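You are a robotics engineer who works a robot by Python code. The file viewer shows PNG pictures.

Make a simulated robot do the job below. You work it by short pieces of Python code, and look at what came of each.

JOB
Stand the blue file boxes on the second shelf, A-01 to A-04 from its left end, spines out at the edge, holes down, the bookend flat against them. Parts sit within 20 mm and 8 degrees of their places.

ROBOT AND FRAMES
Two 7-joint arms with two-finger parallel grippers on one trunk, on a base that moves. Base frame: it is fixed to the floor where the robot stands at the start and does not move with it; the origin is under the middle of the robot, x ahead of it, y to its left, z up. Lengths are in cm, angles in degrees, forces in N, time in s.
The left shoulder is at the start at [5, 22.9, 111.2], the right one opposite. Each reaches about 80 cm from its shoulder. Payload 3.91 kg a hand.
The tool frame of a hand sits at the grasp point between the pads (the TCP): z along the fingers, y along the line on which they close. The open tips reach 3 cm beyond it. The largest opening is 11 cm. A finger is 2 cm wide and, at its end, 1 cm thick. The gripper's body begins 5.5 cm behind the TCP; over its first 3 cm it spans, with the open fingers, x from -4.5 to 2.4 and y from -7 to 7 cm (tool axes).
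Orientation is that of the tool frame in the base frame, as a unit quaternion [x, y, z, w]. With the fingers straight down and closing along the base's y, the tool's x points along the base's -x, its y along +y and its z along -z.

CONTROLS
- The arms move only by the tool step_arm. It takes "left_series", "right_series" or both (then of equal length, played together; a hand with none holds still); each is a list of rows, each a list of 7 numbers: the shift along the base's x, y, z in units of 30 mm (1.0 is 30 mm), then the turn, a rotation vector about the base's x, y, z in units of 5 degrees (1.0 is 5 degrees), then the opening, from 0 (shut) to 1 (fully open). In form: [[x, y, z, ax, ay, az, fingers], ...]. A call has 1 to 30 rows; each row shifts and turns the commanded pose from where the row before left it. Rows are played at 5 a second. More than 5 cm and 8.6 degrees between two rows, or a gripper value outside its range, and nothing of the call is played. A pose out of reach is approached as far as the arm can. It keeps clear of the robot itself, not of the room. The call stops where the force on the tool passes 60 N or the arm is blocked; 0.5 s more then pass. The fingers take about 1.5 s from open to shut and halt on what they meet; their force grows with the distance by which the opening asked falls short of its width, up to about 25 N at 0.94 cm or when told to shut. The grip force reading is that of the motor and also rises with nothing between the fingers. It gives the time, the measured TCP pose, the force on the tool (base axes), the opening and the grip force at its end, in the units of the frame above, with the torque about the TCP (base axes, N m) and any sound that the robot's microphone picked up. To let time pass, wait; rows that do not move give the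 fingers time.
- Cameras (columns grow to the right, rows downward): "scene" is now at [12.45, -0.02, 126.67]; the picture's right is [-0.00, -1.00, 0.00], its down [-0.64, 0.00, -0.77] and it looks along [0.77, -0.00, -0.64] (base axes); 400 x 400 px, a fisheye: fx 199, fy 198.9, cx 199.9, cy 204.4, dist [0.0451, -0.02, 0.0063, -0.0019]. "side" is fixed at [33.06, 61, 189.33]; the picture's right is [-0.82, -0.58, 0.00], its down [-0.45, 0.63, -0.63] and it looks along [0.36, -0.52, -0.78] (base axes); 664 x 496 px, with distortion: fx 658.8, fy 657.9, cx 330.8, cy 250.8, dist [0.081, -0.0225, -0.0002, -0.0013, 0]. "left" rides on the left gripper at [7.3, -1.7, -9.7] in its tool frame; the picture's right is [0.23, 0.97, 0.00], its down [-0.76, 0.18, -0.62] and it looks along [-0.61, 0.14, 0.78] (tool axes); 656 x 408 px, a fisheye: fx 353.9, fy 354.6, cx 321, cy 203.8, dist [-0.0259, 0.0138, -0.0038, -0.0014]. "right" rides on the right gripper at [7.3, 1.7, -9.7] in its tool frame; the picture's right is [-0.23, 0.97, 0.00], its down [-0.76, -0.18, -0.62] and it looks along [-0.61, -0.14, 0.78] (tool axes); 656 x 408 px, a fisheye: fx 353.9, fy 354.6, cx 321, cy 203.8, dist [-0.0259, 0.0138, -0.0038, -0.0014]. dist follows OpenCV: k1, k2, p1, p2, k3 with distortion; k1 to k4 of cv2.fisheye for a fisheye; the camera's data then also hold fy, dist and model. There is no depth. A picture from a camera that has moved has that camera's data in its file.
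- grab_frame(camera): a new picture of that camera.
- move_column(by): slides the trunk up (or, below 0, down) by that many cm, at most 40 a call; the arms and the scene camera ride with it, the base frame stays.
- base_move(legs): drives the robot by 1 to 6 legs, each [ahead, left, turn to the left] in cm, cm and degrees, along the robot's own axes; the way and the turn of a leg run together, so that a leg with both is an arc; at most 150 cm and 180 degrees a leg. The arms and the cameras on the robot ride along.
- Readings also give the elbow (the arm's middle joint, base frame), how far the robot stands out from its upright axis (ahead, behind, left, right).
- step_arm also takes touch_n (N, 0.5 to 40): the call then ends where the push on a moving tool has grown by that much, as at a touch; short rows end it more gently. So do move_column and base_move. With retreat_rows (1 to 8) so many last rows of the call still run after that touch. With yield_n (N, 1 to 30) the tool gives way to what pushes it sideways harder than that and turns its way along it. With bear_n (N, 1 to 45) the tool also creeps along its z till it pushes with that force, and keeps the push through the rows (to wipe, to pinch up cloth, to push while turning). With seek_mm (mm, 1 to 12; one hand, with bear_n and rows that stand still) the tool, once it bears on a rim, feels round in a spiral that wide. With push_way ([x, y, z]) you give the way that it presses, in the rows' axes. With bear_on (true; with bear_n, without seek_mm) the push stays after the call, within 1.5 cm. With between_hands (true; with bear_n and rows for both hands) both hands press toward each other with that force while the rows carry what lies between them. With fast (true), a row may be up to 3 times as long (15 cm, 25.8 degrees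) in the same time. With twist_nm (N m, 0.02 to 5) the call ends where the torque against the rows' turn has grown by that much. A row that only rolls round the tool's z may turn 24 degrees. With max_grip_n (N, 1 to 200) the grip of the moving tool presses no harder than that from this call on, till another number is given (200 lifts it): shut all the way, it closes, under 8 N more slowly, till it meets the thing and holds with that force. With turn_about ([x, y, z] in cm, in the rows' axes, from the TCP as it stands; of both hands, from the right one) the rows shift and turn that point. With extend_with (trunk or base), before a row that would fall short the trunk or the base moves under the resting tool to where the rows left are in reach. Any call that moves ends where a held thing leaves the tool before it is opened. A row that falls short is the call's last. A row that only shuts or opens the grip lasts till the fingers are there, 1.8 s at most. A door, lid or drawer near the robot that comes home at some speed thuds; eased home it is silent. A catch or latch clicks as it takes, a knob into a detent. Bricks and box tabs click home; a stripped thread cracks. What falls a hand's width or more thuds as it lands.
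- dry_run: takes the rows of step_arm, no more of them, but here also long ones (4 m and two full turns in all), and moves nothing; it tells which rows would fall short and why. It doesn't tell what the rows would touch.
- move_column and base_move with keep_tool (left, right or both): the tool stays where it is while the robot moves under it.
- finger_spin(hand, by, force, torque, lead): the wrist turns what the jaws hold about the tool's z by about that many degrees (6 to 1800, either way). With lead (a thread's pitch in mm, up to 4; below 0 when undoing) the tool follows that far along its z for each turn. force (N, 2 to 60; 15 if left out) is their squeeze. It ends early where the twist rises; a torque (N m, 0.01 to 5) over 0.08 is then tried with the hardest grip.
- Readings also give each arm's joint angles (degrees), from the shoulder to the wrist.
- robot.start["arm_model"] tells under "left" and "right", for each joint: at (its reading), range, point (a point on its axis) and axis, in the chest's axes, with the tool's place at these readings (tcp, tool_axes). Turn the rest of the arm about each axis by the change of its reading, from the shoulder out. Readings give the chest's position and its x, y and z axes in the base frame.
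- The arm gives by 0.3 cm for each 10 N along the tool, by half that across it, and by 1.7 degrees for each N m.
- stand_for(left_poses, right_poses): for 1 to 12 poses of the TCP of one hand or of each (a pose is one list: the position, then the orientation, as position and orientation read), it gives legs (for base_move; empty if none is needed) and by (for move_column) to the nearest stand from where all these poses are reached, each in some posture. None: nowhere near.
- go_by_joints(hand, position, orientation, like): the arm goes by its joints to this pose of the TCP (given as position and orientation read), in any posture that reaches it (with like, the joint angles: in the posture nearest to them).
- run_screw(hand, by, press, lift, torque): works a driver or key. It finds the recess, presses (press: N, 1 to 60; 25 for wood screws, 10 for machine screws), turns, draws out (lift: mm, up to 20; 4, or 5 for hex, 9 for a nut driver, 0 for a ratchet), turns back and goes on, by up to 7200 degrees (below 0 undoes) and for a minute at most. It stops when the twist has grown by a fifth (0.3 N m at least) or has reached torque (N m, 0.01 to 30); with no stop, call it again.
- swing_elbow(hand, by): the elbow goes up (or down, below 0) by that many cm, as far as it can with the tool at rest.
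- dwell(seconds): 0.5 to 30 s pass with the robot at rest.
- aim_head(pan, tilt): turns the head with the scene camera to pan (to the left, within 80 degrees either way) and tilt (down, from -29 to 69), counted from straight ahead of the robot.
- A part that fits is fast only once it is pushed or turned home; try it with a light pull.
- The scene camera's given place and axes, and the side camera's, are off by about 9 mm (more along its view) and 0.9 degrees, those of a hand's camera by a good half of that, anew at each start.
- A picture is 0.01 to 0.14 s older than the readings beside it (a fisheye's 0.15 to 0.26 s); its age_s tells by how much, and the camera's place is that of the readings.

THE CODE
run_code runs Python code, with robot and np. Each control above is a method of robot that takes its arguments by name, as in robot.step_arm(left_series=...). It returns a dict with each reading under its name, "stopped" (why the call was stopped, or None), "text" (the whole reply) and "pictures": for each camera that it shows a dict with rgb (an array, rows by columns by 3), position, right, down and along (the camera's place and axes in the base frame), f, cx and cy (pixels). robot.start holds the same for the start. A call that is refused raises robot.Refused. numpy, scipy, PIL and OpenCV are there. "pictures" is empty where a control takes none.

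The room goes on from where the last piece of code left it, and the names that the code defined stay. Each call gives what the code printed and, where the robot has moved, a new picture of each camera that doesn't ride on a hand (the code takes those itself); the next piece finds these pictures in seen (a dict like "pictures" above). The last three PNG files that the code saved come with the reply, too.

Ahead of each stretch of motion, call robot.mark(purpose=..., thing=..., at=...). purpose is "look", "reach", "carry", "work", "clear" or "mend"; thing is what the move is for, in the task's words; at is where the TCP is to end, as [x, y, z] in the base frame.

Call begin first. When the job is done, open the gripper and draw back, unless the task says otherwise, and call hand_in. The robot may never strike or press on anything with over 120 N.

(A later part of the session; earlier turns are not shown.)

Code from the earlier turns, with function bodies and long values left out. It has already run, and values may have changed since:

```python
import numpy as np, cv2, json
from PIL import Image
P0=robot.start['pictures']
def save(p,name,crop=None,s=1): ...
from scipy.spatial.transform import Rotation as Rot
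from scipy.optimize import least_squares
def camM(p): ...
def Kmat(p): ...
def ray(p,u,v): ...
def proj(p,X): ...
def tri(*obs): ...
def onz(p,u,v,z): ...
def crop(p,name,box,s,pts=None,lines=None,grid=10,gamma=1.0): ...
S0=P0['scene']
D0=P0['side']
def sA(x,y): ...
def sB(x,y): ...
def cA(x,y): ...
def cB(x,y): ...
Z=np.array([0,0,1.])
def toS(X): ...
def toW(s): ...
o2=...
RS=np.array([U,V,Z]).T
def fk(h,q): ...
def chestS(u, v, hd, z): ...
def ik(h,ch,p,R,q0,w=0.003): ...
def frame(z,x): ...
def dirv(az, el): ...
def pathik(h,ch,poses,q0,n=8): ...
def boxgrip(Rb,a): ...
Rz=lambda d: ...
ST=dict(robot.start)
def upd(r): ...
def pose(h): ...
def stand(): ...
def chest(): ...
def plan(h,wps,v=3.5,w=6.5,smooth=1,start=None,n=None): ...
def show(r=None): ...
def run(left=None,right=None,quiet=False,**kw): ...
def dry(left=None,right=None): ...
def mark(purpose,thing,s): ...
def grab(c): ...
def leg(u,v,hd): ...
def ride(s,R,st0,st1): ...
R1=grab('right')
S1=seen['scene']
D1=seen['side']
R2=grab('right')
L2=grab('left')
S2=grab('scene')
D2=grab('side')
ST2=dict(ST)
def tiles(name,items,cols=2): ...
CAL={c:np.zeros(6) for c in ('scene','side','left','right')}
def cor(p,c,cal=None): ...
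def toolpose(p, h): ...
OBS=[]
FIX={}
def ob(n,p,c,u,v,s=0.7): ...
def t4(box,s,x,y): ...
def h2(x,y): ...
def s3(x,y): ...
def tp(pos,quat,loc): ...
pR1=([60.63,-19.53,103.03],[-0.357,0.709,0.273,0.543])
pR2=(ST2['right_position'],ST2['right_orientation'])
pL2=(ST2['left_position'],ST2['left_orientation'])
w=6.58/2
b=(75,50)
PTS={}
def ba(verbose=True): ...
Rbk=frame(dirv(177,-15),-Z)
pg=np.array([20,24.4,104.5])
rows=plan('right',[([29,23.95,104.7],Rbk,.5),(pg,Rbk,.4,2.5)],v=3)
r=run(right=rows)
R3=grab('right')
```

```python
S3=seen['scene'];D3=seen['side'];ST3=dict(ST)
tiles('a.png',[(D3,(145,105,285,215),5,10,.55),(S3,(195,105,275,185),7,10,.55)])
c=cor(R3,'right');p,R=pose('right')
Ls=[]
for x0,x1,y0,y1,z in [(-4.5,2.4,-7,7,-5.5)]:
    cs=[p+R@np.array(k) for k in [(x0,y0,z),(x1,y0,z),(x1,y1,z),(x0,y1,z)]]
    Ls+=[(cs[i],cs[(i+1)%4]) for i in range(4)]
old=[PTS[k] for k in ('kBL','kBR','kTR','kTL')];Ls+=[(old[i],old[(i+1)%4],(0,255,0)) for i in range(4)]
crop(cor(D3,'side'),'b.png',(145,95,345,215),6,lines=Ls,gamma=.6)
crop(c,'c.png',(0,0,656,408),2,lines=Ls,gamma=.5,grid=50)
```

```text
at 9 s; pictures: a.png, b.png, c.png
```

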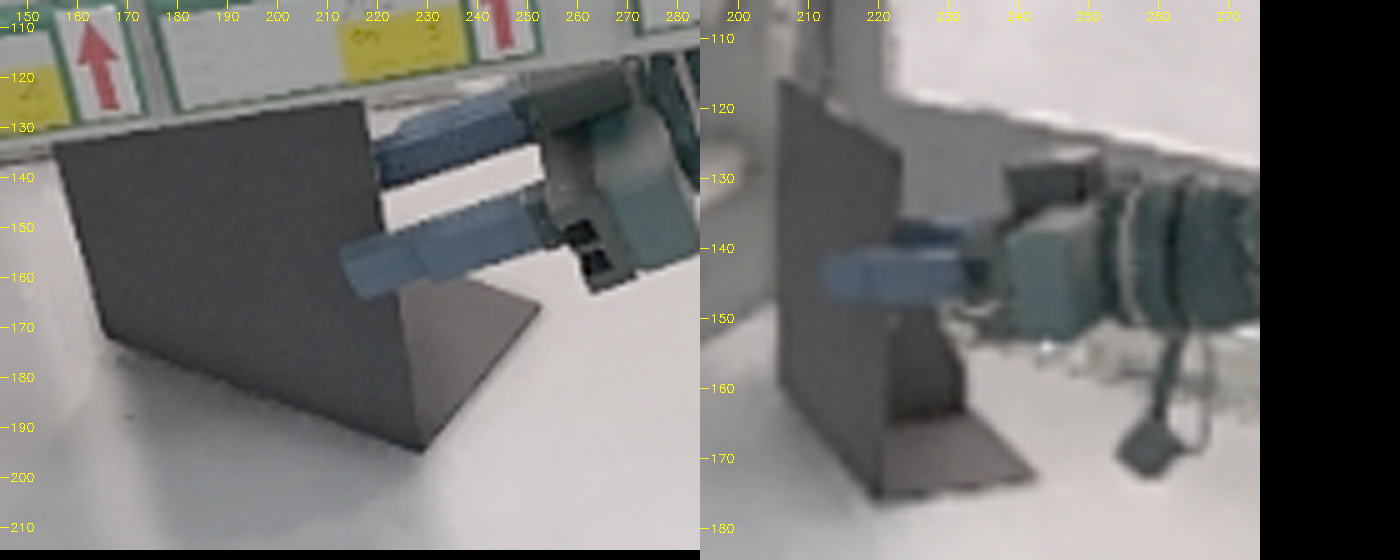

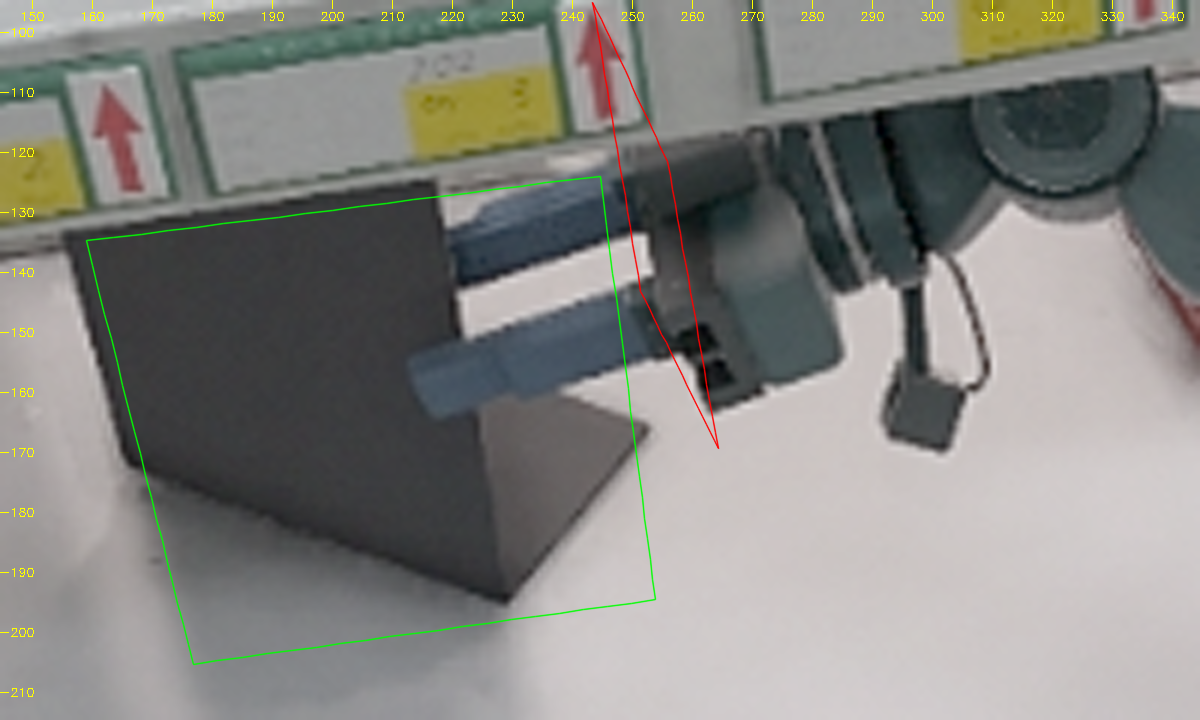

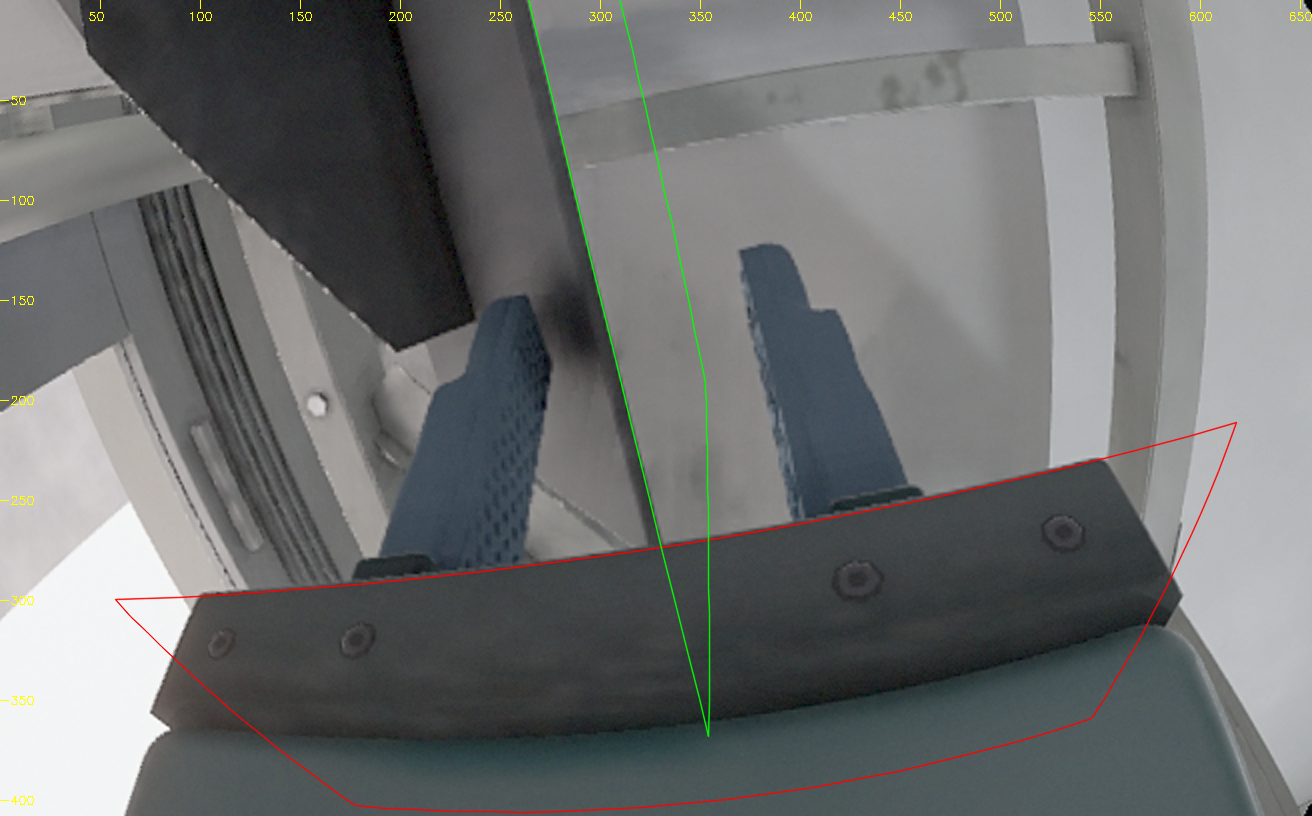

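```python
cD=cor(D3,'side');cS=cor(S3,'scene');cR=cor(R3,'right')
for n,a,b in [('BL',(104,337),(79,384)),('BR',(424,453),(177,499)),('F',(541,308),(338,477))]:
    a=t4((145,105),5,*a);b=t4((195,105),7,*b)
    print(n,tri((cD,*a),(cS,*b)),onz(cD,*a,90.5),onz(cS,*b,90.5))
print('TR',onz(cS,*t4((195,105),7,202,156),109.1),'TL',onz(cS,*t4((195,105),7,78,77),109.1))
print('rib foot',tri((cor(R1,'right'),111.3,82.5),(cor(R2,'right'),*h2(387,38))))
c2=cor(R2,'right')
for uu in (15,15.6,16.2,18,20):
    d=ray(c2,*h2(567,269));print(uu,c2['position']+d*(uu-c2['position'][0])/d[0])
print(np.cumsum(np.array(rows)[:,:3]*3@RS,0)+[36.42,20.62,102.96],np.array(rows)[:,6]*11)
print(r['text'])
```

```text
BL (array([ 6.23, 35.8 , 89.9 ]), array([0.01, 0.01])) [ 6.28 35.14 90.5 ] [ 6.85 34.74 90.5 ]
BR (array([18.53, 24.66, 91.05]), array([0.12, 0.12])) [18.49 25.06 90.5 ] [18.12 25.7  90.5 ]
F (array([24.61, 32.06, 90.89]), array([0.04, 0.04])) [24.67 32.53 90.5 ] [24.38 32.67 90.5 ]
TR [ 18.71  24.99 109.1 ] TL [  6.29  35.07 109.1 ]
rib foot (array([17.38, 32.69, 91.08]), array([0.08, 0.08]))
15 [ 15.    27.76 104.31]
15.6 [ 15.6   27.58 104.2 ]
16.2 [ 16.2  27.4 104.1]
18 [ 18.    26.86 103.78]
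20 [ 20.    26.26 103.42]
[[ 35.81  20.89 103.1 ]
 [ 33.98  21.72 103.53]
 [ 31.54  22.81 104.1 ]
 [ 29.15  23.67 104.53]
 [ 26.83  24.05 104.64]
 [ 24.55  24.18 104.6 ]
 [ 22.28  24.29 104.55]
 [ 20.57  24.37 104.51]
 [ 20.    24.4  104.5 ]] [6.51 6.24 5.88 5.54 5.23 4.96 4.68 4.47 4.4 ]
t: 8.7
left_position: [74.88, 22.29, 71.88]
left_orientation: [0.076, 0.997, 0.0, 0.0]
left_ft_force: [-0.3, 0.2, 0.4]
left_ft_torque: [0.0, 0.0, -0.01]
left_grip_width: 11.0
left_grip_force: 0.1
left_joint angles: [8.0, -0.1, -13.5, 106.0, 1.9, -113.7, 14.2]
left_elbow: [48.82, 33.3, 80.6]
right_position: [105.03, -5.85, 104.47]
right_orientation: [-0.308, 0.73, 0.238, 0.562]
right_ft_force: [-0.2, -0.8, -0.5]
right_ft_torque: [0.0, 0.03, -0.01]
right_grip_width: 4.39
right_grip_force: 0.1
right_joint angles: [68.9, 14.4, -36.1, 48.9, 92.5, -49.8, -50.8]
right_elbow: [63.36, -21.58, 101.73]
right joints allow a turn about the tool's z of: [220.0, -120.0]
trunk travel left (down, up): [-33.2, 17.1]
robot x, y, heading: [34.32, 12.94, -8.8]
stands out: [77.3, 29.5, 29.5, 36.4]
chest position: [34.26, 12.7, 111.25]
chest axes: [[0.9884, -0.1519, 0.0], [0.1519, 0.9884, 0.0001], [0.0, -0.0001, 1.0]]
head pan, tilt: [-0.1, 39.5]
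at 9 s; pictures: none, as the robot has not moved
```

```python
Rbk=frame(dirv(140.2,-15),-Z)
e=np.array([18.63,25.1,105.5]);d=dirv(140.2,0)
pg=e+2.3*d
rows=plan('right',[(e-0.5*d,frame(dirv(152,-15),-Z),.4),(pg,Rbk,.4)],v=0.9,w=4.5);dry(right=rows)
mark('mend','bookend',pg)
r=run(right=rows,touch_n=4)
R4=grab('right');save(R4,'a.png',None,2)
```

```text
11 rows: every row is in reach
left [ 18.37 -16.67  71.88] z [ 0.  0. -1.] x [ 0.53 -0.85  0.  ] F [-0.38 -0.33 -0.1 ] T [-0.01  0.02 -0.02] w 11.0 0.0 
    q [7.9, -0.1, -13.5, 105.8, 1.9, -113.5, 14.2] elb [ 27.32 -43.68  80.55]
right [ 17.02  26.69 105.42] z [-0.75  0.61 -0.26] x [ 0.2  -0.17 -0.97] F [-0.03  0.5   0.5 ] T [-0.02 -0.03  0.04] w 4.41 0.0 
    q [68.0, 9.3, -44.4, 60.0, 24.2, -38.6, 22.8] elb [ 56.31   2.03 101.25]
stand [ 51.9 -41.3  32. ] chest z 111.24 t 11.6
at 12 s; pictures: scene, side, a.png
```

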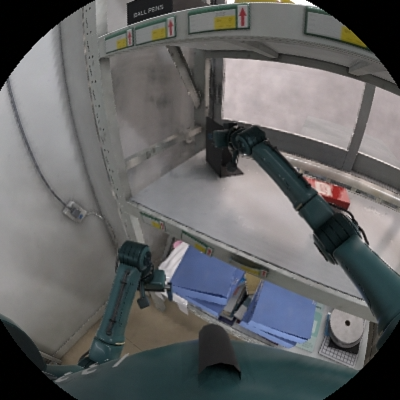

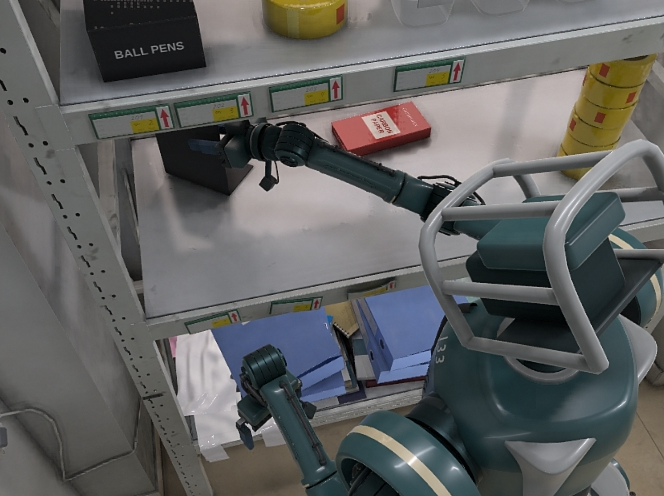

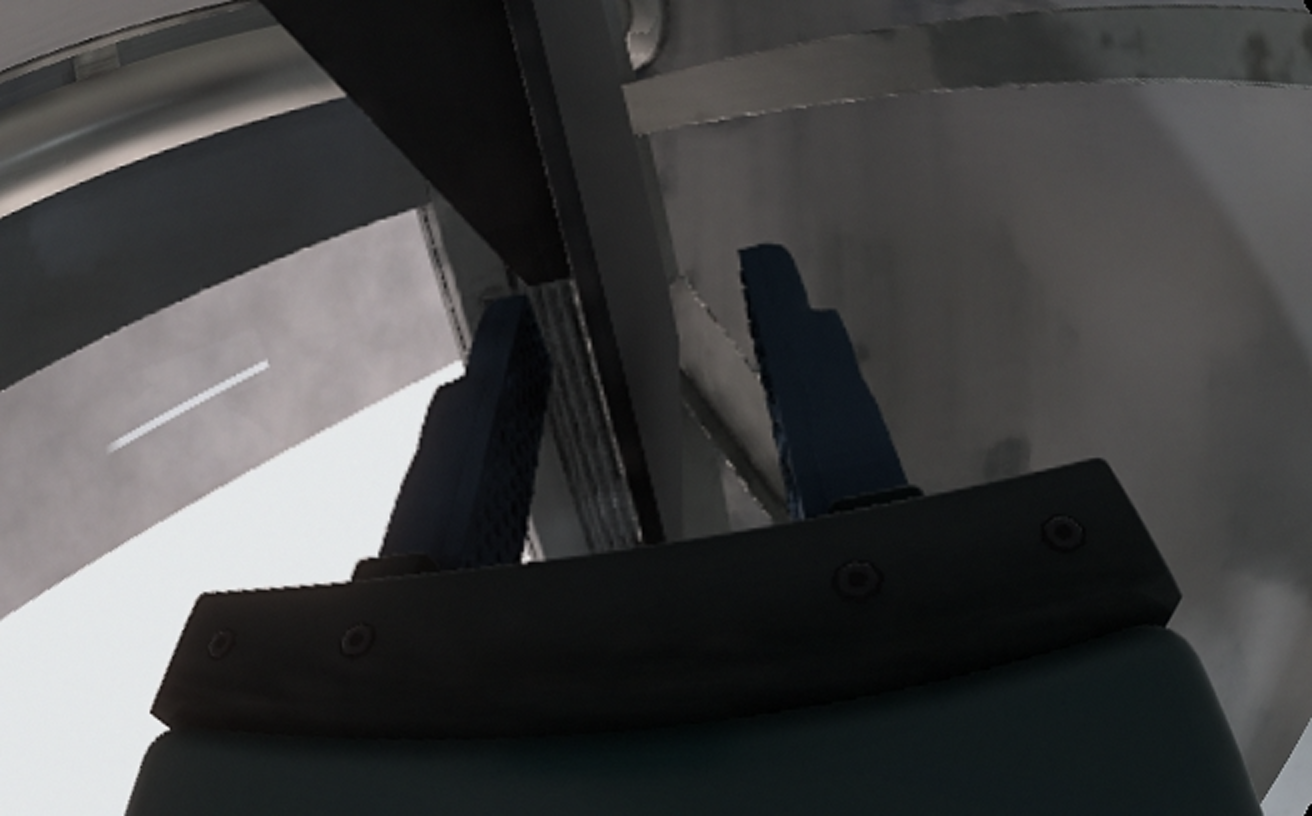

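```python
def grip(h,g,**kw):
    return run(**{h:[[0,0,0,0,0,0,g]]},**kw)
mark('reach','bookend',pg)
r=grip('right',0)
pk,Rk=pose('right')
mark('carry','bookend',pk+[0,0,2])
r=run(right=plan('right',[(pk+[0,0,2],None)],v=1))
c=cor(D0,'side')
print([onz(c,*h2(*q),90.4) for q in [(296,639),(700,559),(1000,499),(1326,435)]])
print('beam',[onz(c,*t4((90,230),6,*q),90.4) for q in [(345,575),(835,470)]])
c=cor(S2,'scene')
print([onz(c,*s3(*q),90.4) for q in [(392,598),(600,697),(900,826),(1150,915)]])
tiles('a.png',[(grab('side'),(145,105,305,215),4,10,.55),(grab('scene'),(185,100,275,190),5,10,.55)])
```

```text
left [ 18.37 -16.66  71.88] z [ 0.  0. -1.] x [ 0.53 -0.85  0.  ] F [-0.66 -0.31  0.3 ] T [-0.02 -0.01  0.02] w 11.0 0.0 
    q [7.9, -0.1, -13.5, 105.8, 1.9, -113.5, 14.2] elb [ 27.32 -43.68  80.55]
right [ 17.03  26.69 105.44] z [-0.74  0.61 -0.26] x [ 0.2  -0.17 -0.97] F [-0.39 -0.47  0.4 ] T [ 0.01 -0.02 -0.03] w 0.4 24.5 
    q [68.0, 9.3, -44.4, 60.0, 24.0, -38.7, 22.9] elb [ 56.53   1.68 101.13]
stand [ 51.9 -41.3  32. ] chest z 111.24 t 12.6
left [ 18.35 -16.64  71.86] z [ 0.  0. -1.] x [ 0.53 -0.85  0.  ] F [-0.18 -0.55  0.2 ] T [-0.01  0.02 -0.01] w 11.0 0.1 
    q [7.9, -0.1, -13.5, 105.8, 1.9, -113.5, 14.2] elb [ 27.32 -43.68  80.55]
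right [ 17.    26.47 107.5 ] z [-0.74  0.61 -0.27] x [ 0.2  -0.17 -0.96] F [ 0.66 -0.62 -6.6 ] T [-0.42 -0.25  0.  ] w 0.4 24.9 
    q [70.1, 9.2, -43.8, 60.6, 25.5, -41.5, 22.3] elb [ 56.33   1.85 102.17]
stand [ 51.9 -41.3  32. ] chest z 111.25 t 14.4
[array([ 0.04, -1.98, 90.4 ]), array([37.18, -2.06, 90.4 ]), array([67.24, -1.98, 90.4 ]), array([101.56,  -1.99,  90.4 ])]
beam [array([-0.16, -3.27, 90.4 ]), array([14.28, -3.05, 90.4 ])]
[array([ 0.56, -1.59, 90.4 ]), array([26.69, -1.7 , 90.4 ]), array([52.96, -1.7 , 90.4 ]), array([76.56, -1.18, 90.4 ])]
at 14 s; pictures: scene, side, a.png
```

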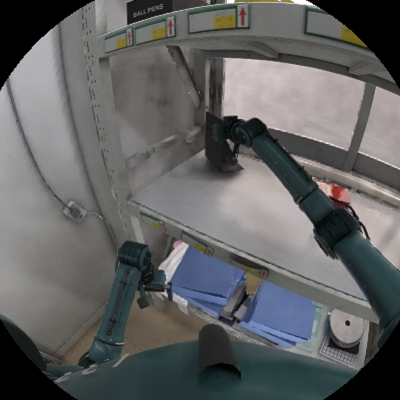

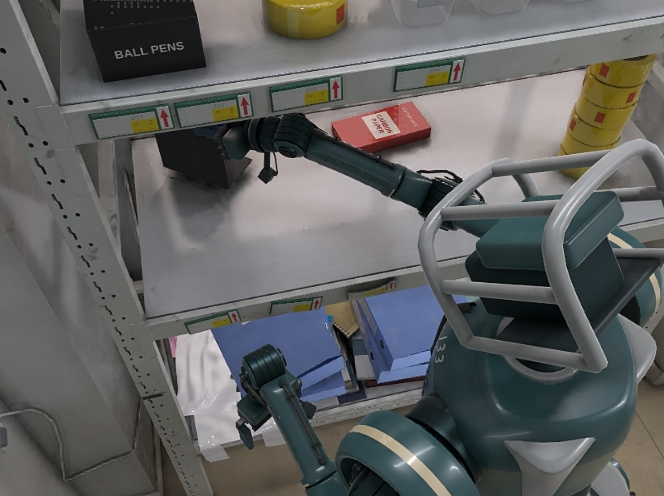

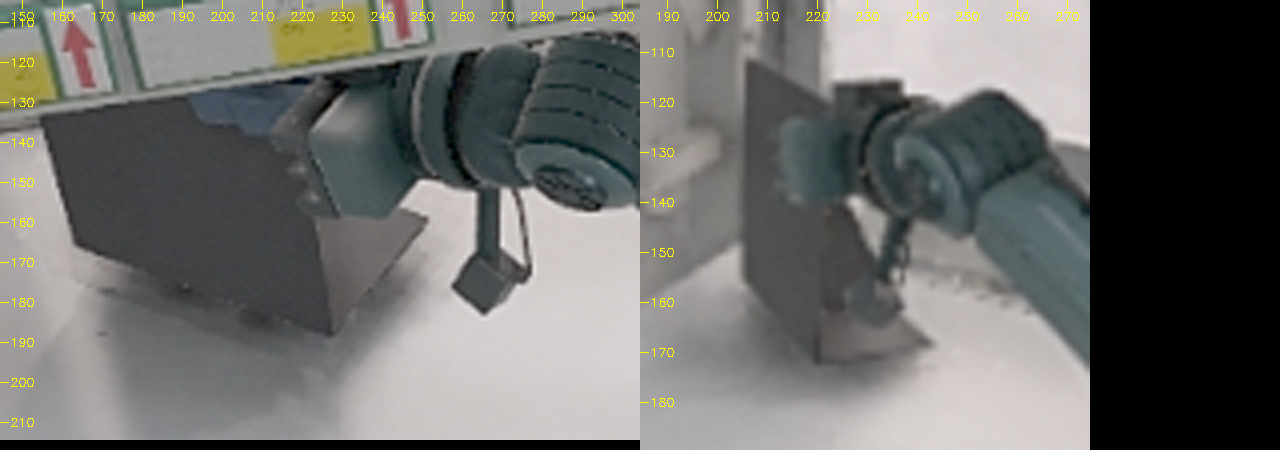

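```python
st2=(44,-58,0)
Rset=Rz(90-140.2)@Rk
pset=np.array([38.5,2.1,pk[2]])
pp,Rp=ride(pset+[0,0,2.5],Rset,st2,stand());print(pp)
rows=plan('right',[(pp,Rp)],v=2.5,w=4);d_=dry(right=rows)
pathik('right',chest(),[(pp,Rp)],ST['right_joint angles'])
mark('carry','bookend',pset)
r=run(right=rows)
if not r['stopped']:
    r=upd(robot.base_move(legs=[leg(*st2)]));show(r)
```

```text
[ 15.43   6.79 107.94]
10 rows: every row is in reach
right [ 15.4   6.8 107.9] q [ 61.  -5. -53.  89. -14. -84.  53.] err 0.01 elb [51. -4. 97.] wr [ 25.  -9. 113.]
left [ 18.34 -16.64  71.85] z [ 0.  0. -1.] x [ 0.53 -0.85  0.  ] F [-0.83  0.34 -0.7 ] T [0.04 0.03 0.  ] w 11.0 0.2 
    q [7.9, -0.1, -13.5, 105.9, 1.9, -113.6, 14.2] elb [ 26.89 -43.43  80.57]
right [ 15.31   6.83 108.06] z [-0.51  0.82 -0.25] x [ 0.14 -0.21 -0.97] F [-0.34  0.24 -7.7 ] T [-0.45 -0.08  0.  ] w 0.4 24.7 
    q [60.5, -5.7, -52.5, 88.4, -15.3, -83.8, 52.7] elb [50.26 -4.14 97.12]
stand [ 52.  -41.3  32. ] chest z 111.2 t 16.8
left [ 28.76 -19.14  71.94] z [ 0.  0. -1.] x [ 0. -1.  0.] F [ 0.18  0.55 -0.4 ] T [-0.01  0.   -0.03] w 11.0 0.1 
    q [8.0, -0.1, -13.5, 106.0, 1.9, -113.8, 14.2] elb [ 22.1  -46.46  80.81]
right [ 38.6    2.45 107.99] z [-0.01  0.97 -0.25] x [ 0.   -0.25 -0.97] F [-0.11 -0.49 -6.6 ] T [-0.44  0.2  -0.02] w 0.4 24.8 
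    q [61.3, -5.2, -53.1, 88.4, -14.3, -84.1, 53.3] elb [ 63.02 -25.21  97.43]
stand [ 44.4 -57.8   0.1] chest z 111.16 t 19.0
at 19 s; pictures: scene, side
```

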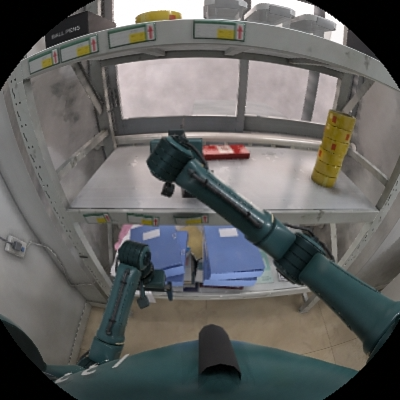

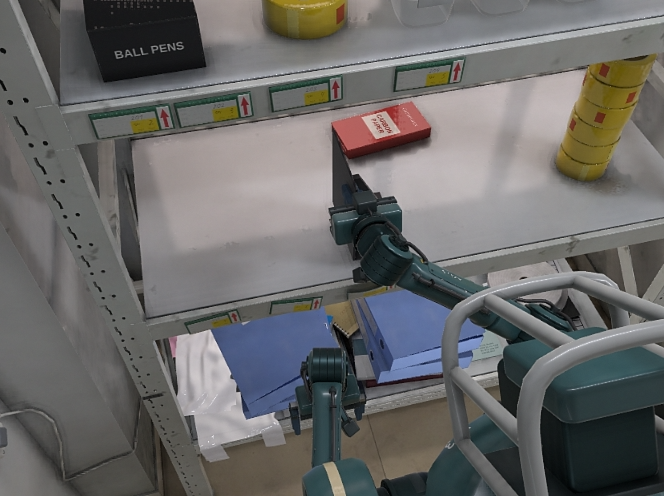

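```python
pset=np.array([41,2.1,pk[2]-0.15])
mark('carry','bookend',pset)
r=run(right=plan('right',[(pset+[0,0,1],Rset,None,1.2),(pset,Rset,None,.4)]),touch_n=6)
```

```text
left [ 28.75 -19.17  71.94] z [ 0.  0. -1.] x [ 0. -1.  0.] F [-0.39 -0.47 -0.7 ] T [-0.01 -0.02  0.01] w 11.0 0.1 
    q [8.0, -0.1, -13.5, 106.0, 1.9, -113.8, 14.2] elb [ 22.1  -46.46  80.81]
right [ 41.03   2.06 105.55] z [-0.01  0.97 -0.26] x [ 0.   -0.26 -0.97] F [-0.26  0.3  -5.5 ] T [-0.38  0.07  0.01] w 0.4 24.8 
    q [56.9, -0.7, -53.3, 93.6, -15.1, -83.0, 53.7] elb [ 65.16 -26.    94.99]
stand [ 44.3 -57.8   0.1] chest z 111.17 t 21.2
at 21 s; pictures: scene, side
```

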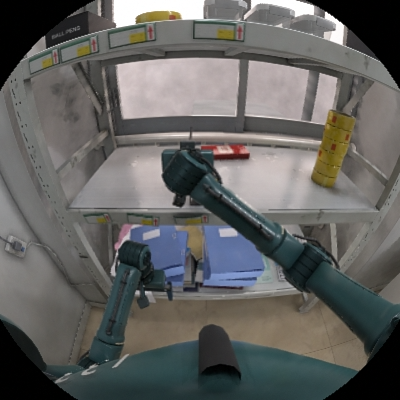

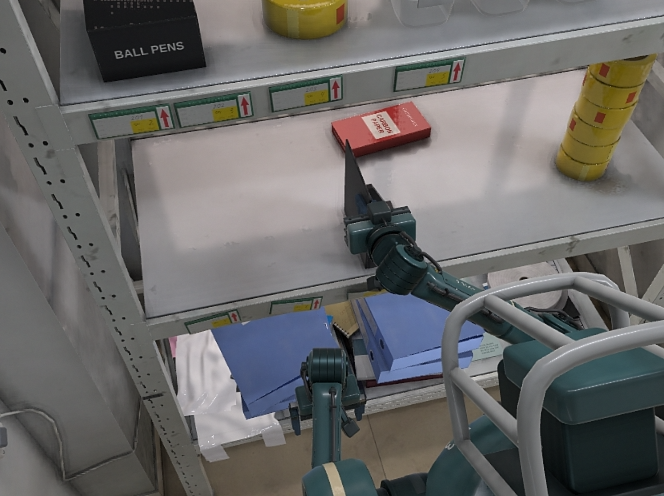

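```python
p,R=pose('right')
r=run(right=plan('right',[(p-[0,0,.3],None,None,.2)],smooth=0)+[[0]*7],touch_n=6)
mark('clear','bookend',p)
r=grip('right',.4)
L3=grab('left');S4=grab('scene');ST4=dict(ST)
def rot180(name): Image.open(name).rotate(180).save(name)
save(L3,'a.png',None,2)
save(L2,'b.png',(0,0,110,210),6);rot180('b.png')
crop(S4,'c.png',(105,210,285,310),7)
```

```text
STOPPED stopped in row 3 (right hand): the force on the tool changed by as much as was asked; the commanded pose now lies on the row's line, as far along as the tool got
left [ 28.76 -19.19  71.93] z [ 0.  0. -1.] x [ 0. -1.  0.] F [ 0.77 -0.13 -0.5 ] T [-0.02 -0.01 -0.01] w 11.0 0.0 
    q [8.0, -0.1, -13.5, 106.0, 1.9, -113.8, 14.2] elb [ 22.1  -46.46  80.81]
right [ 41.     2.07 105.53] z [-0.01  0.97 -0.25] x [ 0.   -0.25 -0.97] F [ 0.4  -1.38 -2.1 ] T [-0.27  0.04 -0.03] w 0.4 24.4 
    q [56.8, -0.8, -53.3, 93.4, -15.2, -82.9, 53.6] elb [ 65.16 -26.    94.99]
stand [ 44.3 -57.8   0.1] chest z 111.16 t 22.3
left [ 28.76 -19.19  71.96] z [ 0.  0. -1.] x [ 0. -1.  0.] F [ 0.46  0.53 -1.  ] T [-0.01  0.02  0.05] w 11.0 0.1 
    q [8.0, -0.1, -13.5, 106.0, 1.9, -113.8, 14.2] elb [ 22.1  -46.46  80.81]
right [ 41.02   1.94 105.26] z [-0.01  0.97 -0.25] x [ 0.   -0.25 -0.97] F [ 0.15  0.13 -0.5 ] T [ 0.04  0.   -0.02] w 4.38 0.0 
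    q [56.8, -0.8, -53.3, 93.1, -15.3, -82.6, 53.7] elb [ 65.16 -26.    94.99]
stand [ 44.3 -57.8   0.1] chest z 111.2 t 24.3
at 24 s; pictures: scene, side, a.png, b.png, c.png
```

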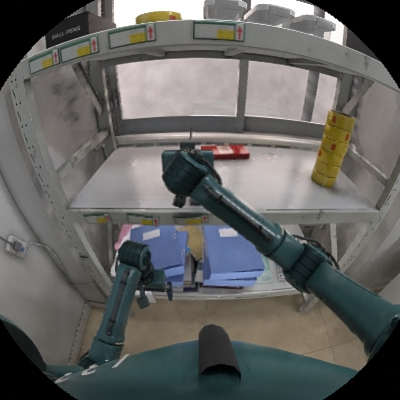

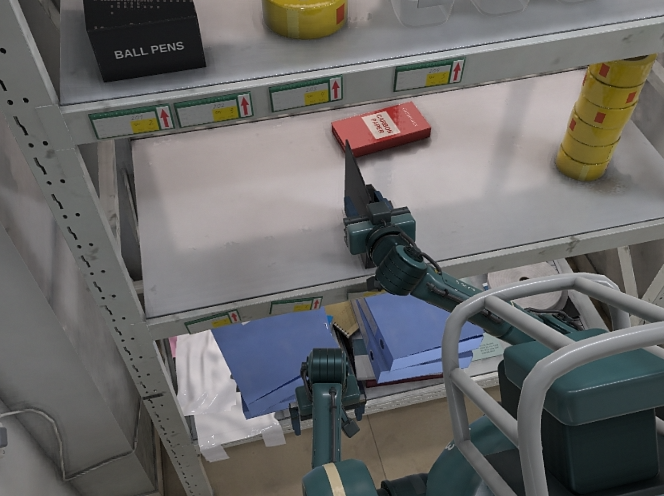

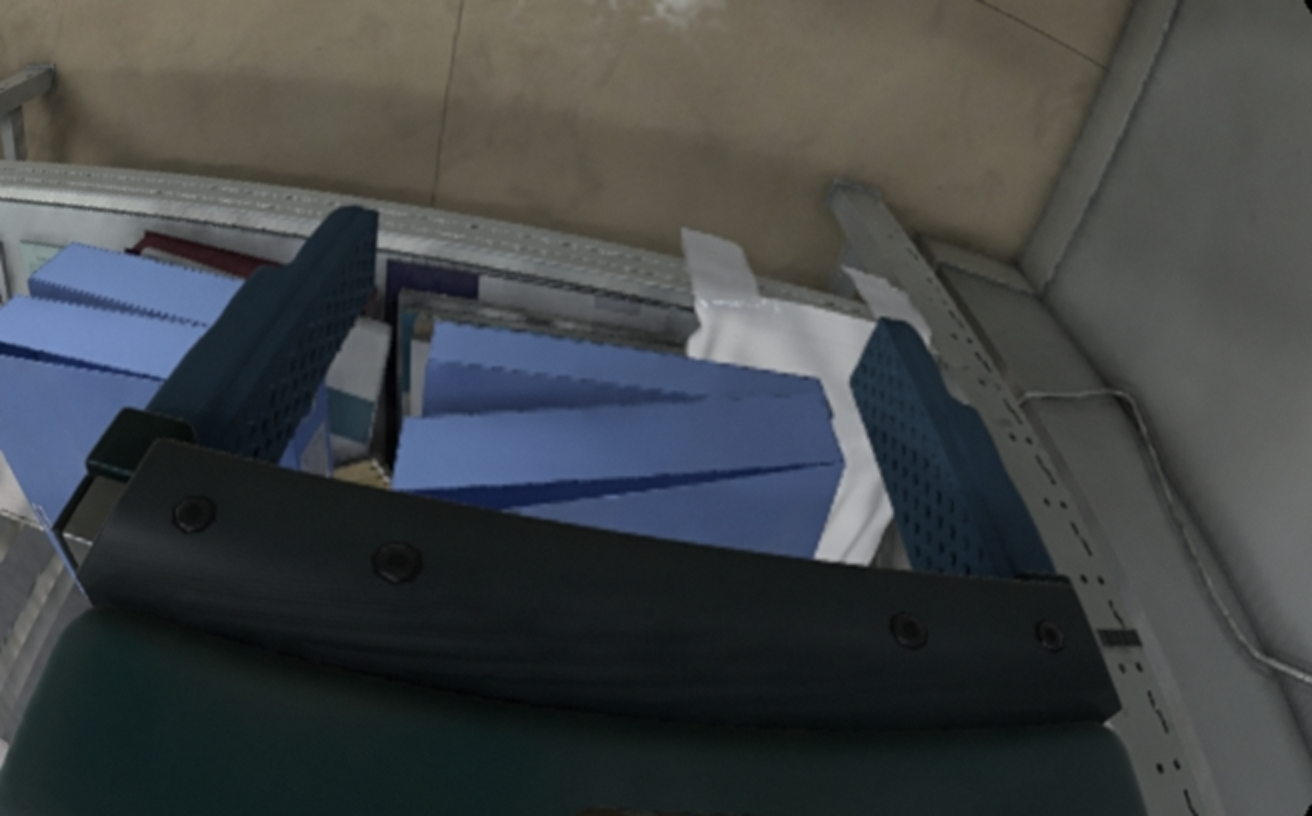

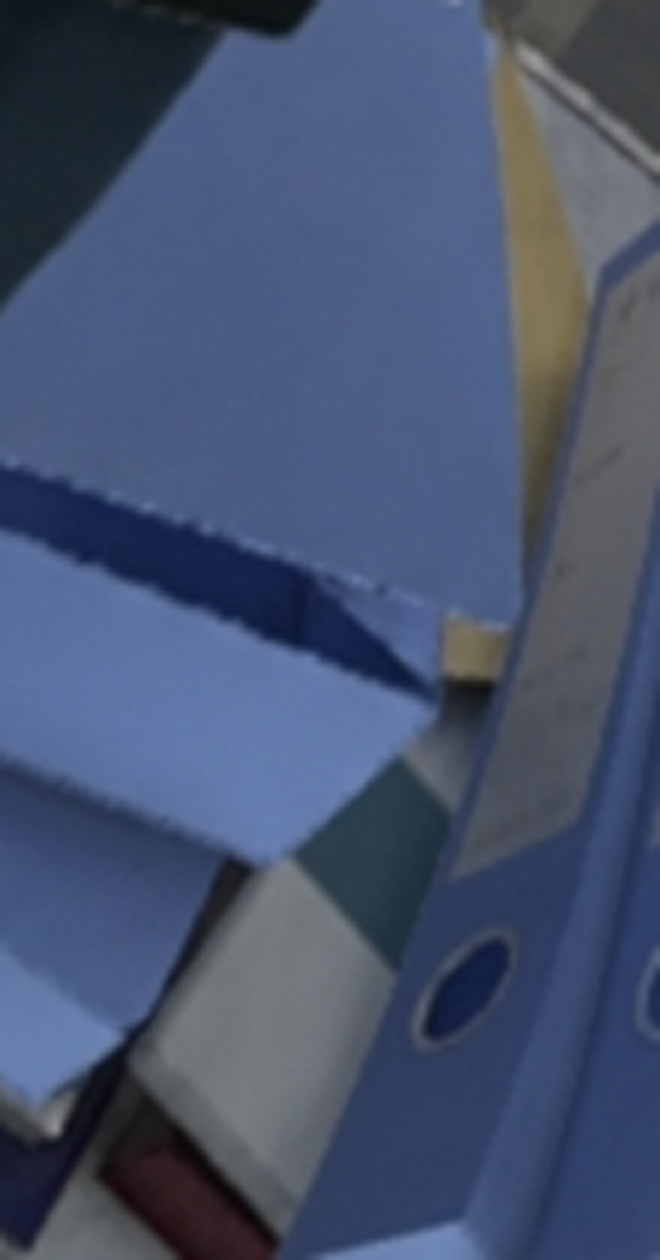

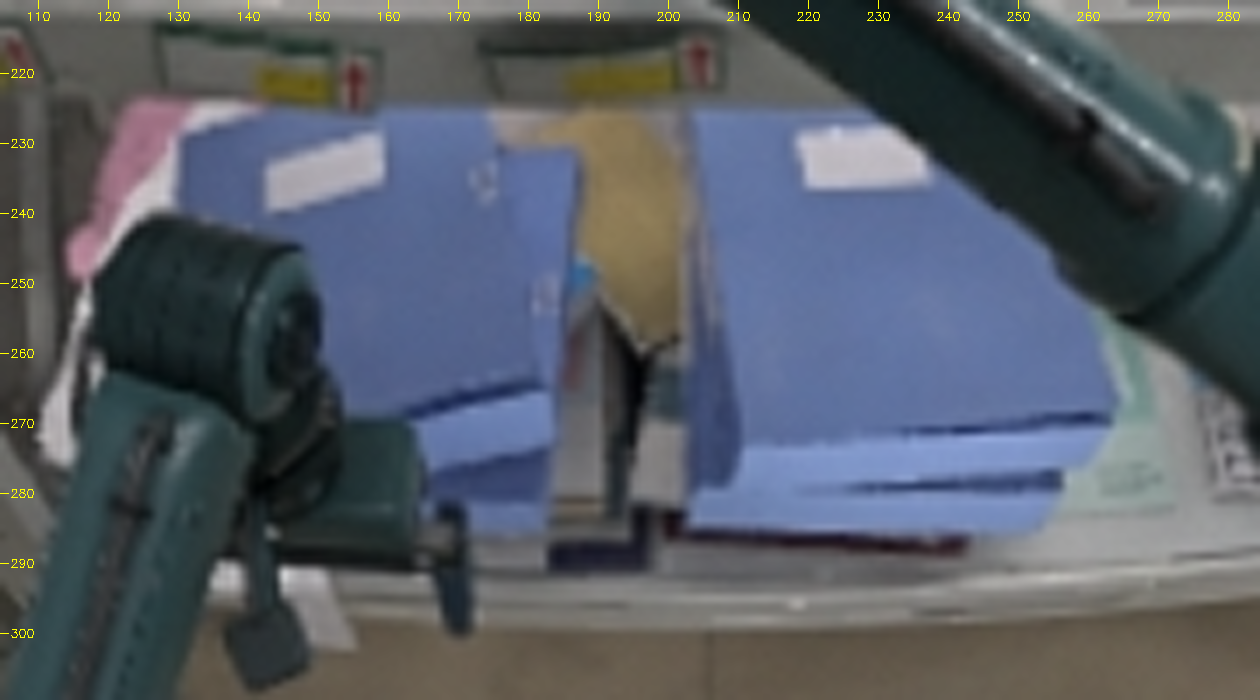

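```python
p,R=pose('right')
Rdr=frame(dirv(95,-45),-Z)
mark('clear','bookend',p+[0,-9,0])
r=run(right=plan('right',[(p+[0,-9,0],None)],v=1.6),quiet=True)
def hgrip(az,el=0): return frame(dirv(az,el),dirv(az-90,0))
wl=[([0,-21,90],hgrip(40,-15),1.0)]
wr=[([54,-12,104],None,.3),([68,-15,93],Rdr,.3)]
rl=plan('left',wl,v=3,w=6.5);rr=plan('right',wr,v=2.5,n=len(rl))
dry(left=rl,right=rr)
q=pathik('left',chest(),[(w[0],w[1]) for w in wl],ST['left_joint angles'])
q=pathik('right',chest(),[(w[0],w[1] if w[1] is not None else R) for w in wr],ST['right_joint angles'])
show()
```

```text
15 rows: every row is in reach
left [  0 -21  90] q [   7.   21.   56.   95.   90. -110.   23.] err 0.01 elb [  9. -48.  83.] wr [-14. -33.  95.]
right [ 54 -12 104] q [ 39.  20. -49. 137. -15. -98.  48.] err 0.00 elb [ 77. -33.  89.] wr [ 54. -30. 109.]
right [ 68 -15  93] q [ 18.  47. -19. 140.  30. -90.  41.] err 0.01 elb [ 90. -44.  91.] wr [ 69. -28. 106.]
left [ 28.76 -19.19  71.96] z [ 0.  0. -1.] x [ 0. -1.  0.] F [0.05 0.71 0.4 ] T [-0.02 -0.02  0.01] w 11.0 0.1 
    q [8.0, -0.1, -13.5, 106.1, 1.9, -113.8, 14.2] elb [ 22.1  -46.46  80.81]
right [ 41.14  -6.97 105.2 ] z [-0.01  0.97 -0.25] x [ 0.   -0.25 -0.97] F [ 0.39 -0.45 -0.5 ] T [-0.   -0.01 -0.01] w 4.38 0.0 
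    q [51.4, -0.1, -58.0, 110.9, -20.2, -97.3, 52.9] elb [ 65.58 -27.86  92.64]
stand [ 44.3 -57.8   0.1] chest z 111.18 t 26.2
at 26 s; pictures: scene, side
```

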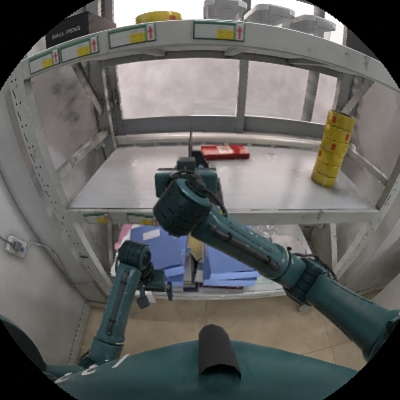

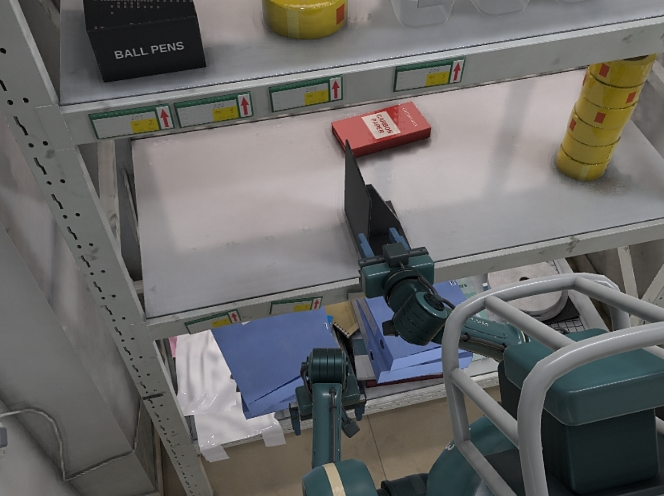

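```python
c=cor(L3,'left')
W_=[onz(c,*h2(*q),0) for q in [(1135,5),(1020,262),(918,238),(838,185)]];print(W_)
assert W_[0][0]<-25 and W_[1][0]<-25
mark('reach','blue file box',[0,-21,60])
r=run(left=rl,right=rr,quiet=True)
if not r['stopped']:
    r=upd(robot.move_column(by=-30));show(r)
L4=grab('left');R5=grab('right');S5=grab('scene');ST5=dict(ST)
save(L4,'a.png',None,2);save(R5,'b.png',None,2);save(S5,'c.png',None,3)
```

```text
[array([-31.33, -41.68,   0.  ]), array([-31.22,  -0.4 ,   0.  ]), array([-14.09,   1.23,   0.  ]), array([-0.57, -2.45,  0.  ])]
left [  0.18 -20.97  60.12] z [ 0.74  0.62 -0.26] x [ 0.64 -0.77 -0.  ] F [-0.31  0.66  0.  ] T [ 0.05  0.   -0.01] w 11.0 0.0 
    q [-4.1, 28.7, 48.2, 95.7, 100.4, -97.1, 22.2] elb [  5.64 -53.49  55.02]
right [ 67.64 -15.11  63.22] z [-0.06  0.71 -0.71] x [ 0.06 -0.7  -0.71] F [ 0.04 -0.36  0.2 ] T [-0.01 -0.03 -0.03] w 3.33 0.0 
    q [19.5, 48.9, -21.5, 139.7, 30.7, -89.3, 43.5] elb [ 90.12 -43.61  61.99]
stand [ 44.3 -57.8   0.1] chest z 81.39 t 33.9
at 34 s; pictures: scene, side, a.png, b.png, c.png
```

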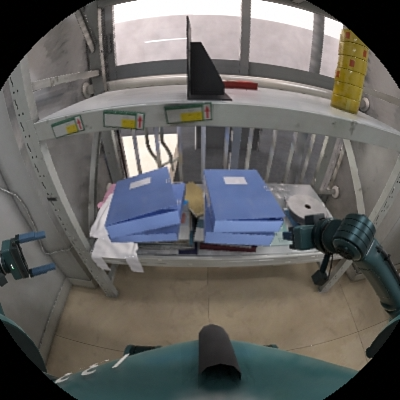

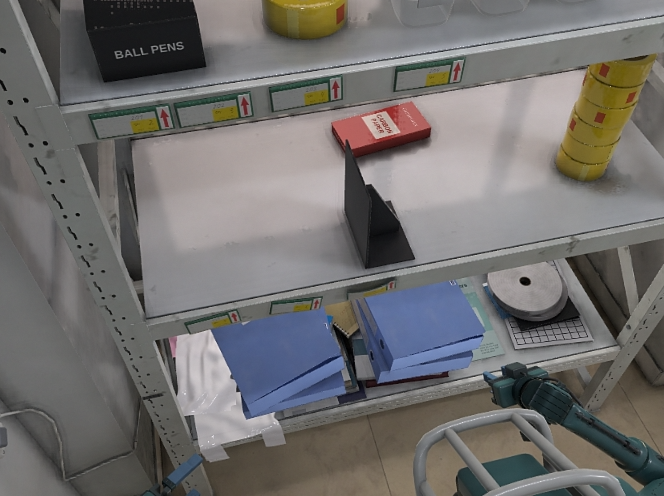

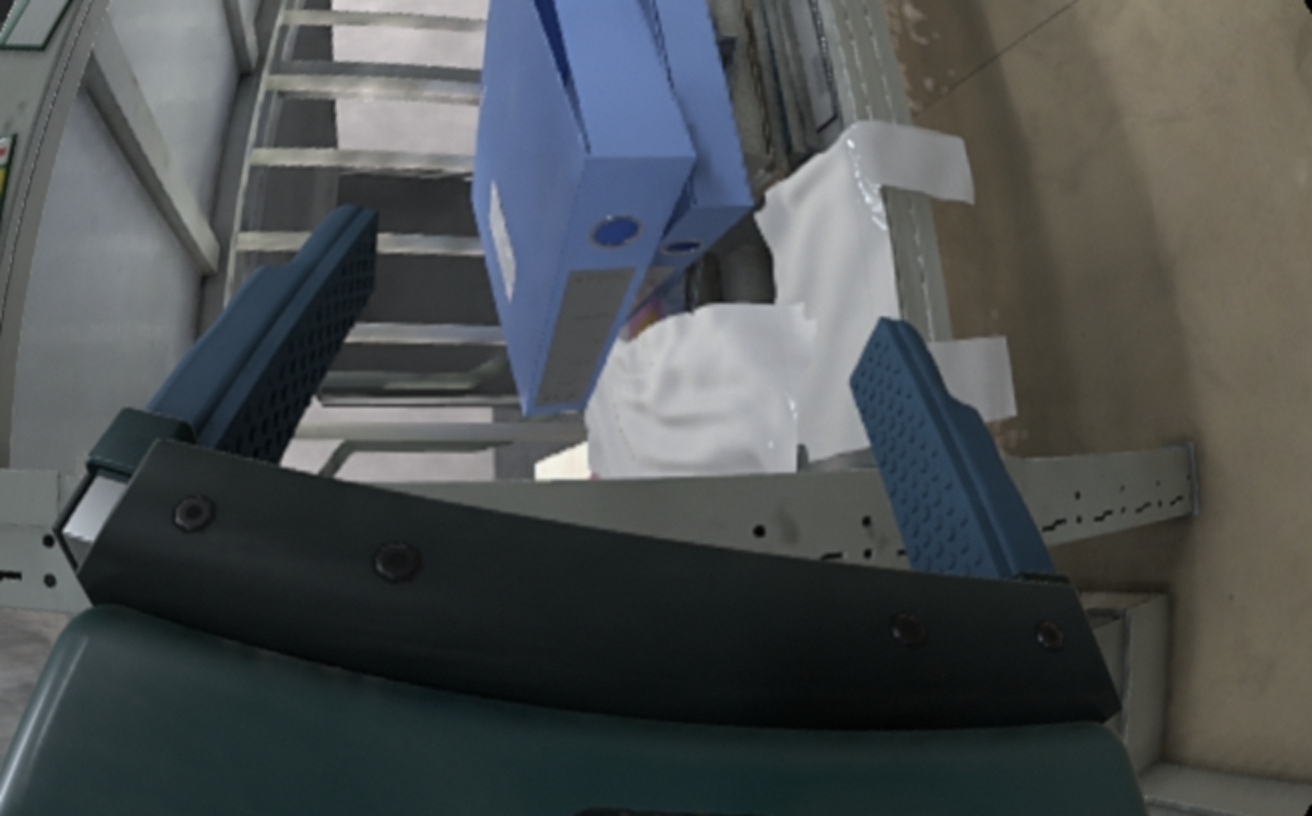

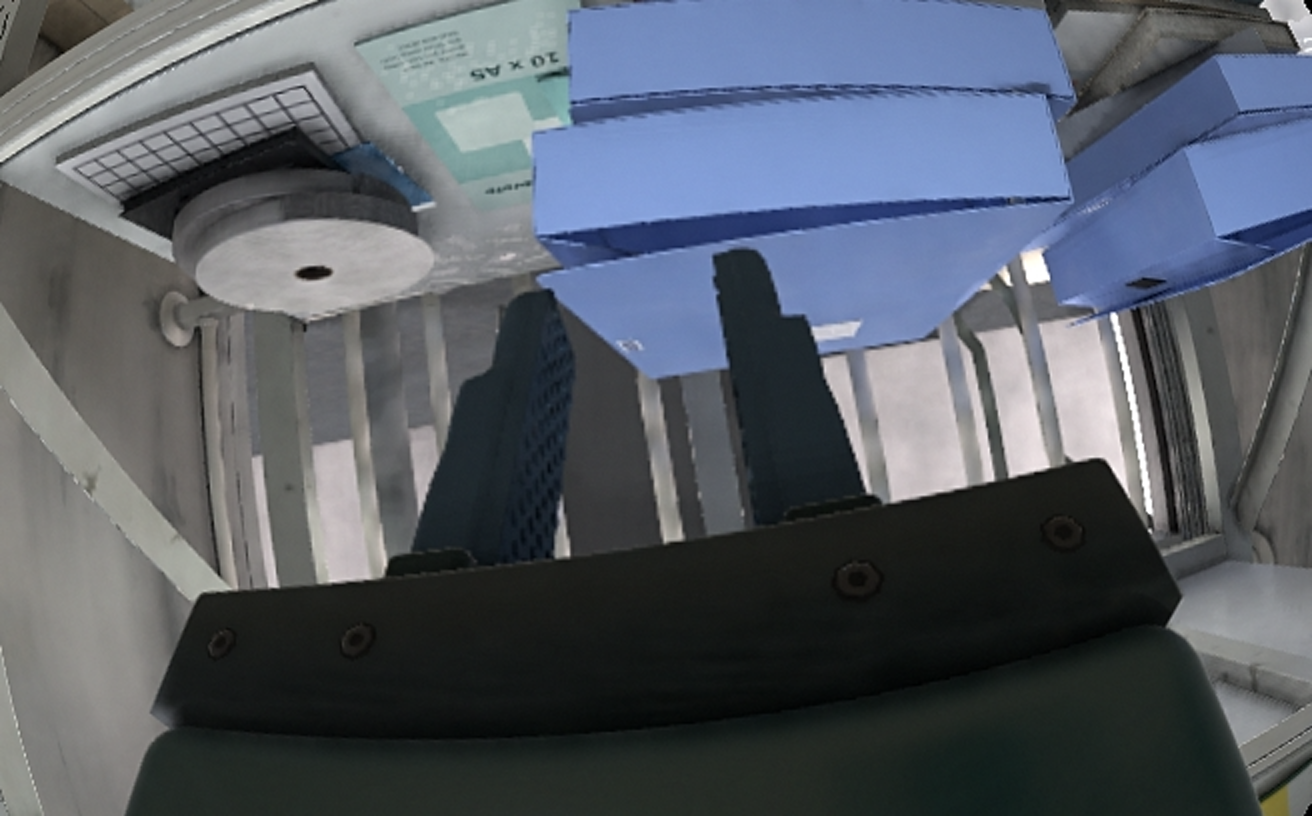

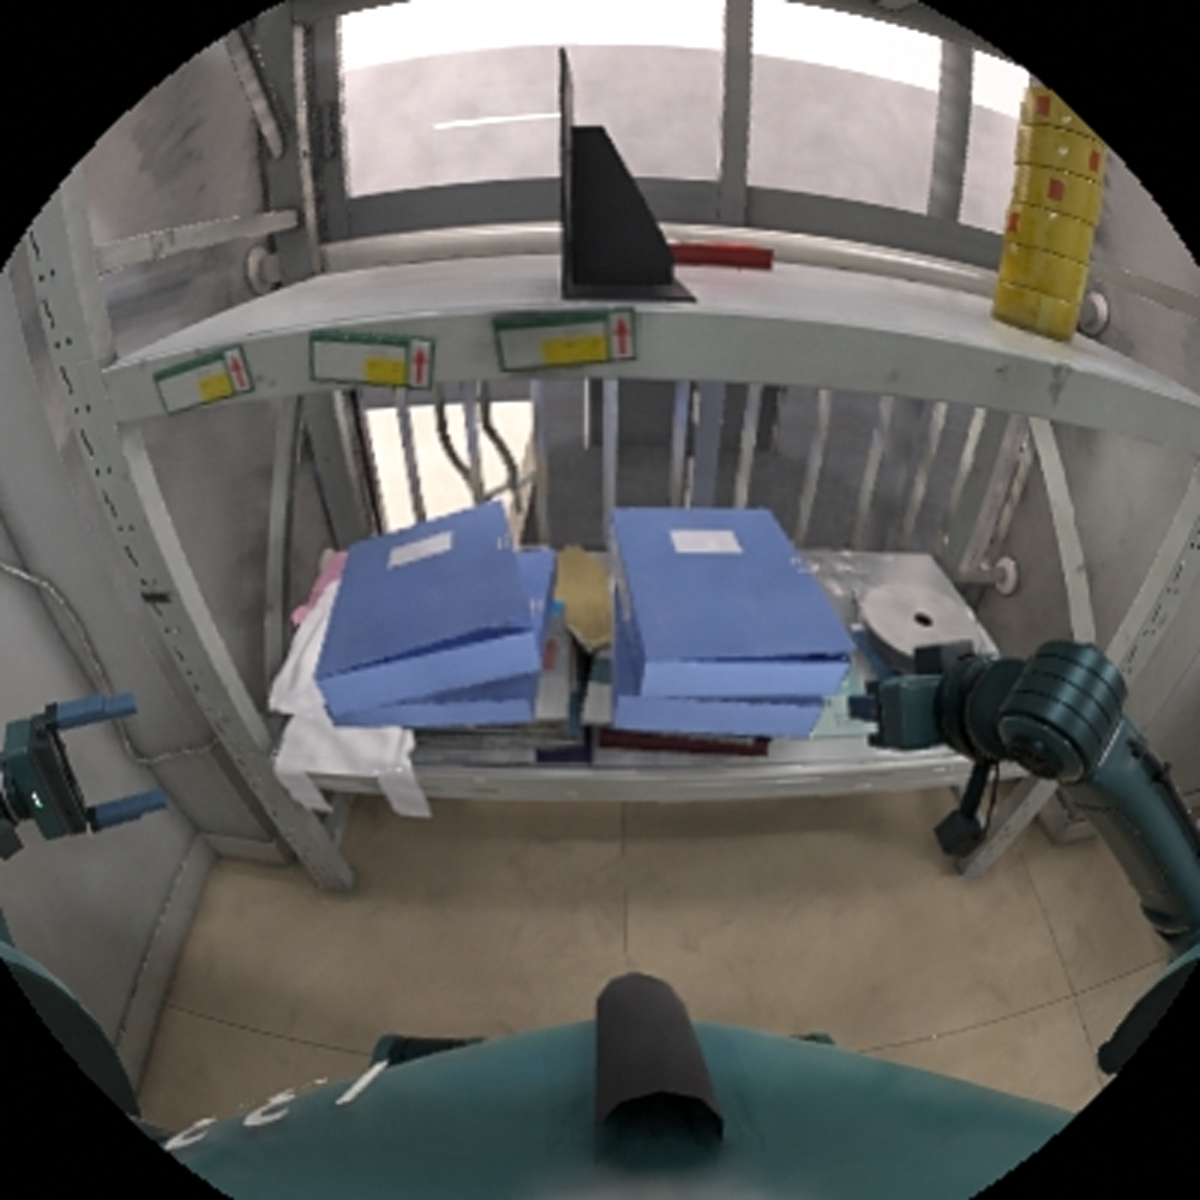

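```python
crop(L4,'a.png',(230,0,400,220),5.5,gamma=.7)
crop(S5,'b.png',(95,160,295,260),7)
im=L4['rgb'][120:215,255:335].astype(float);im=cv2.resize(im,None,fx=10,fy=10,interpolation=cv2.INTER_CUBIC);im=np.clip((im-55)*4,0,255).astype(np.uint8)
Image.fromarray(im[::-1,::-1]).save('c.png')
```

```text
at 34 s; pictures: a.png, b.png, c.png
```

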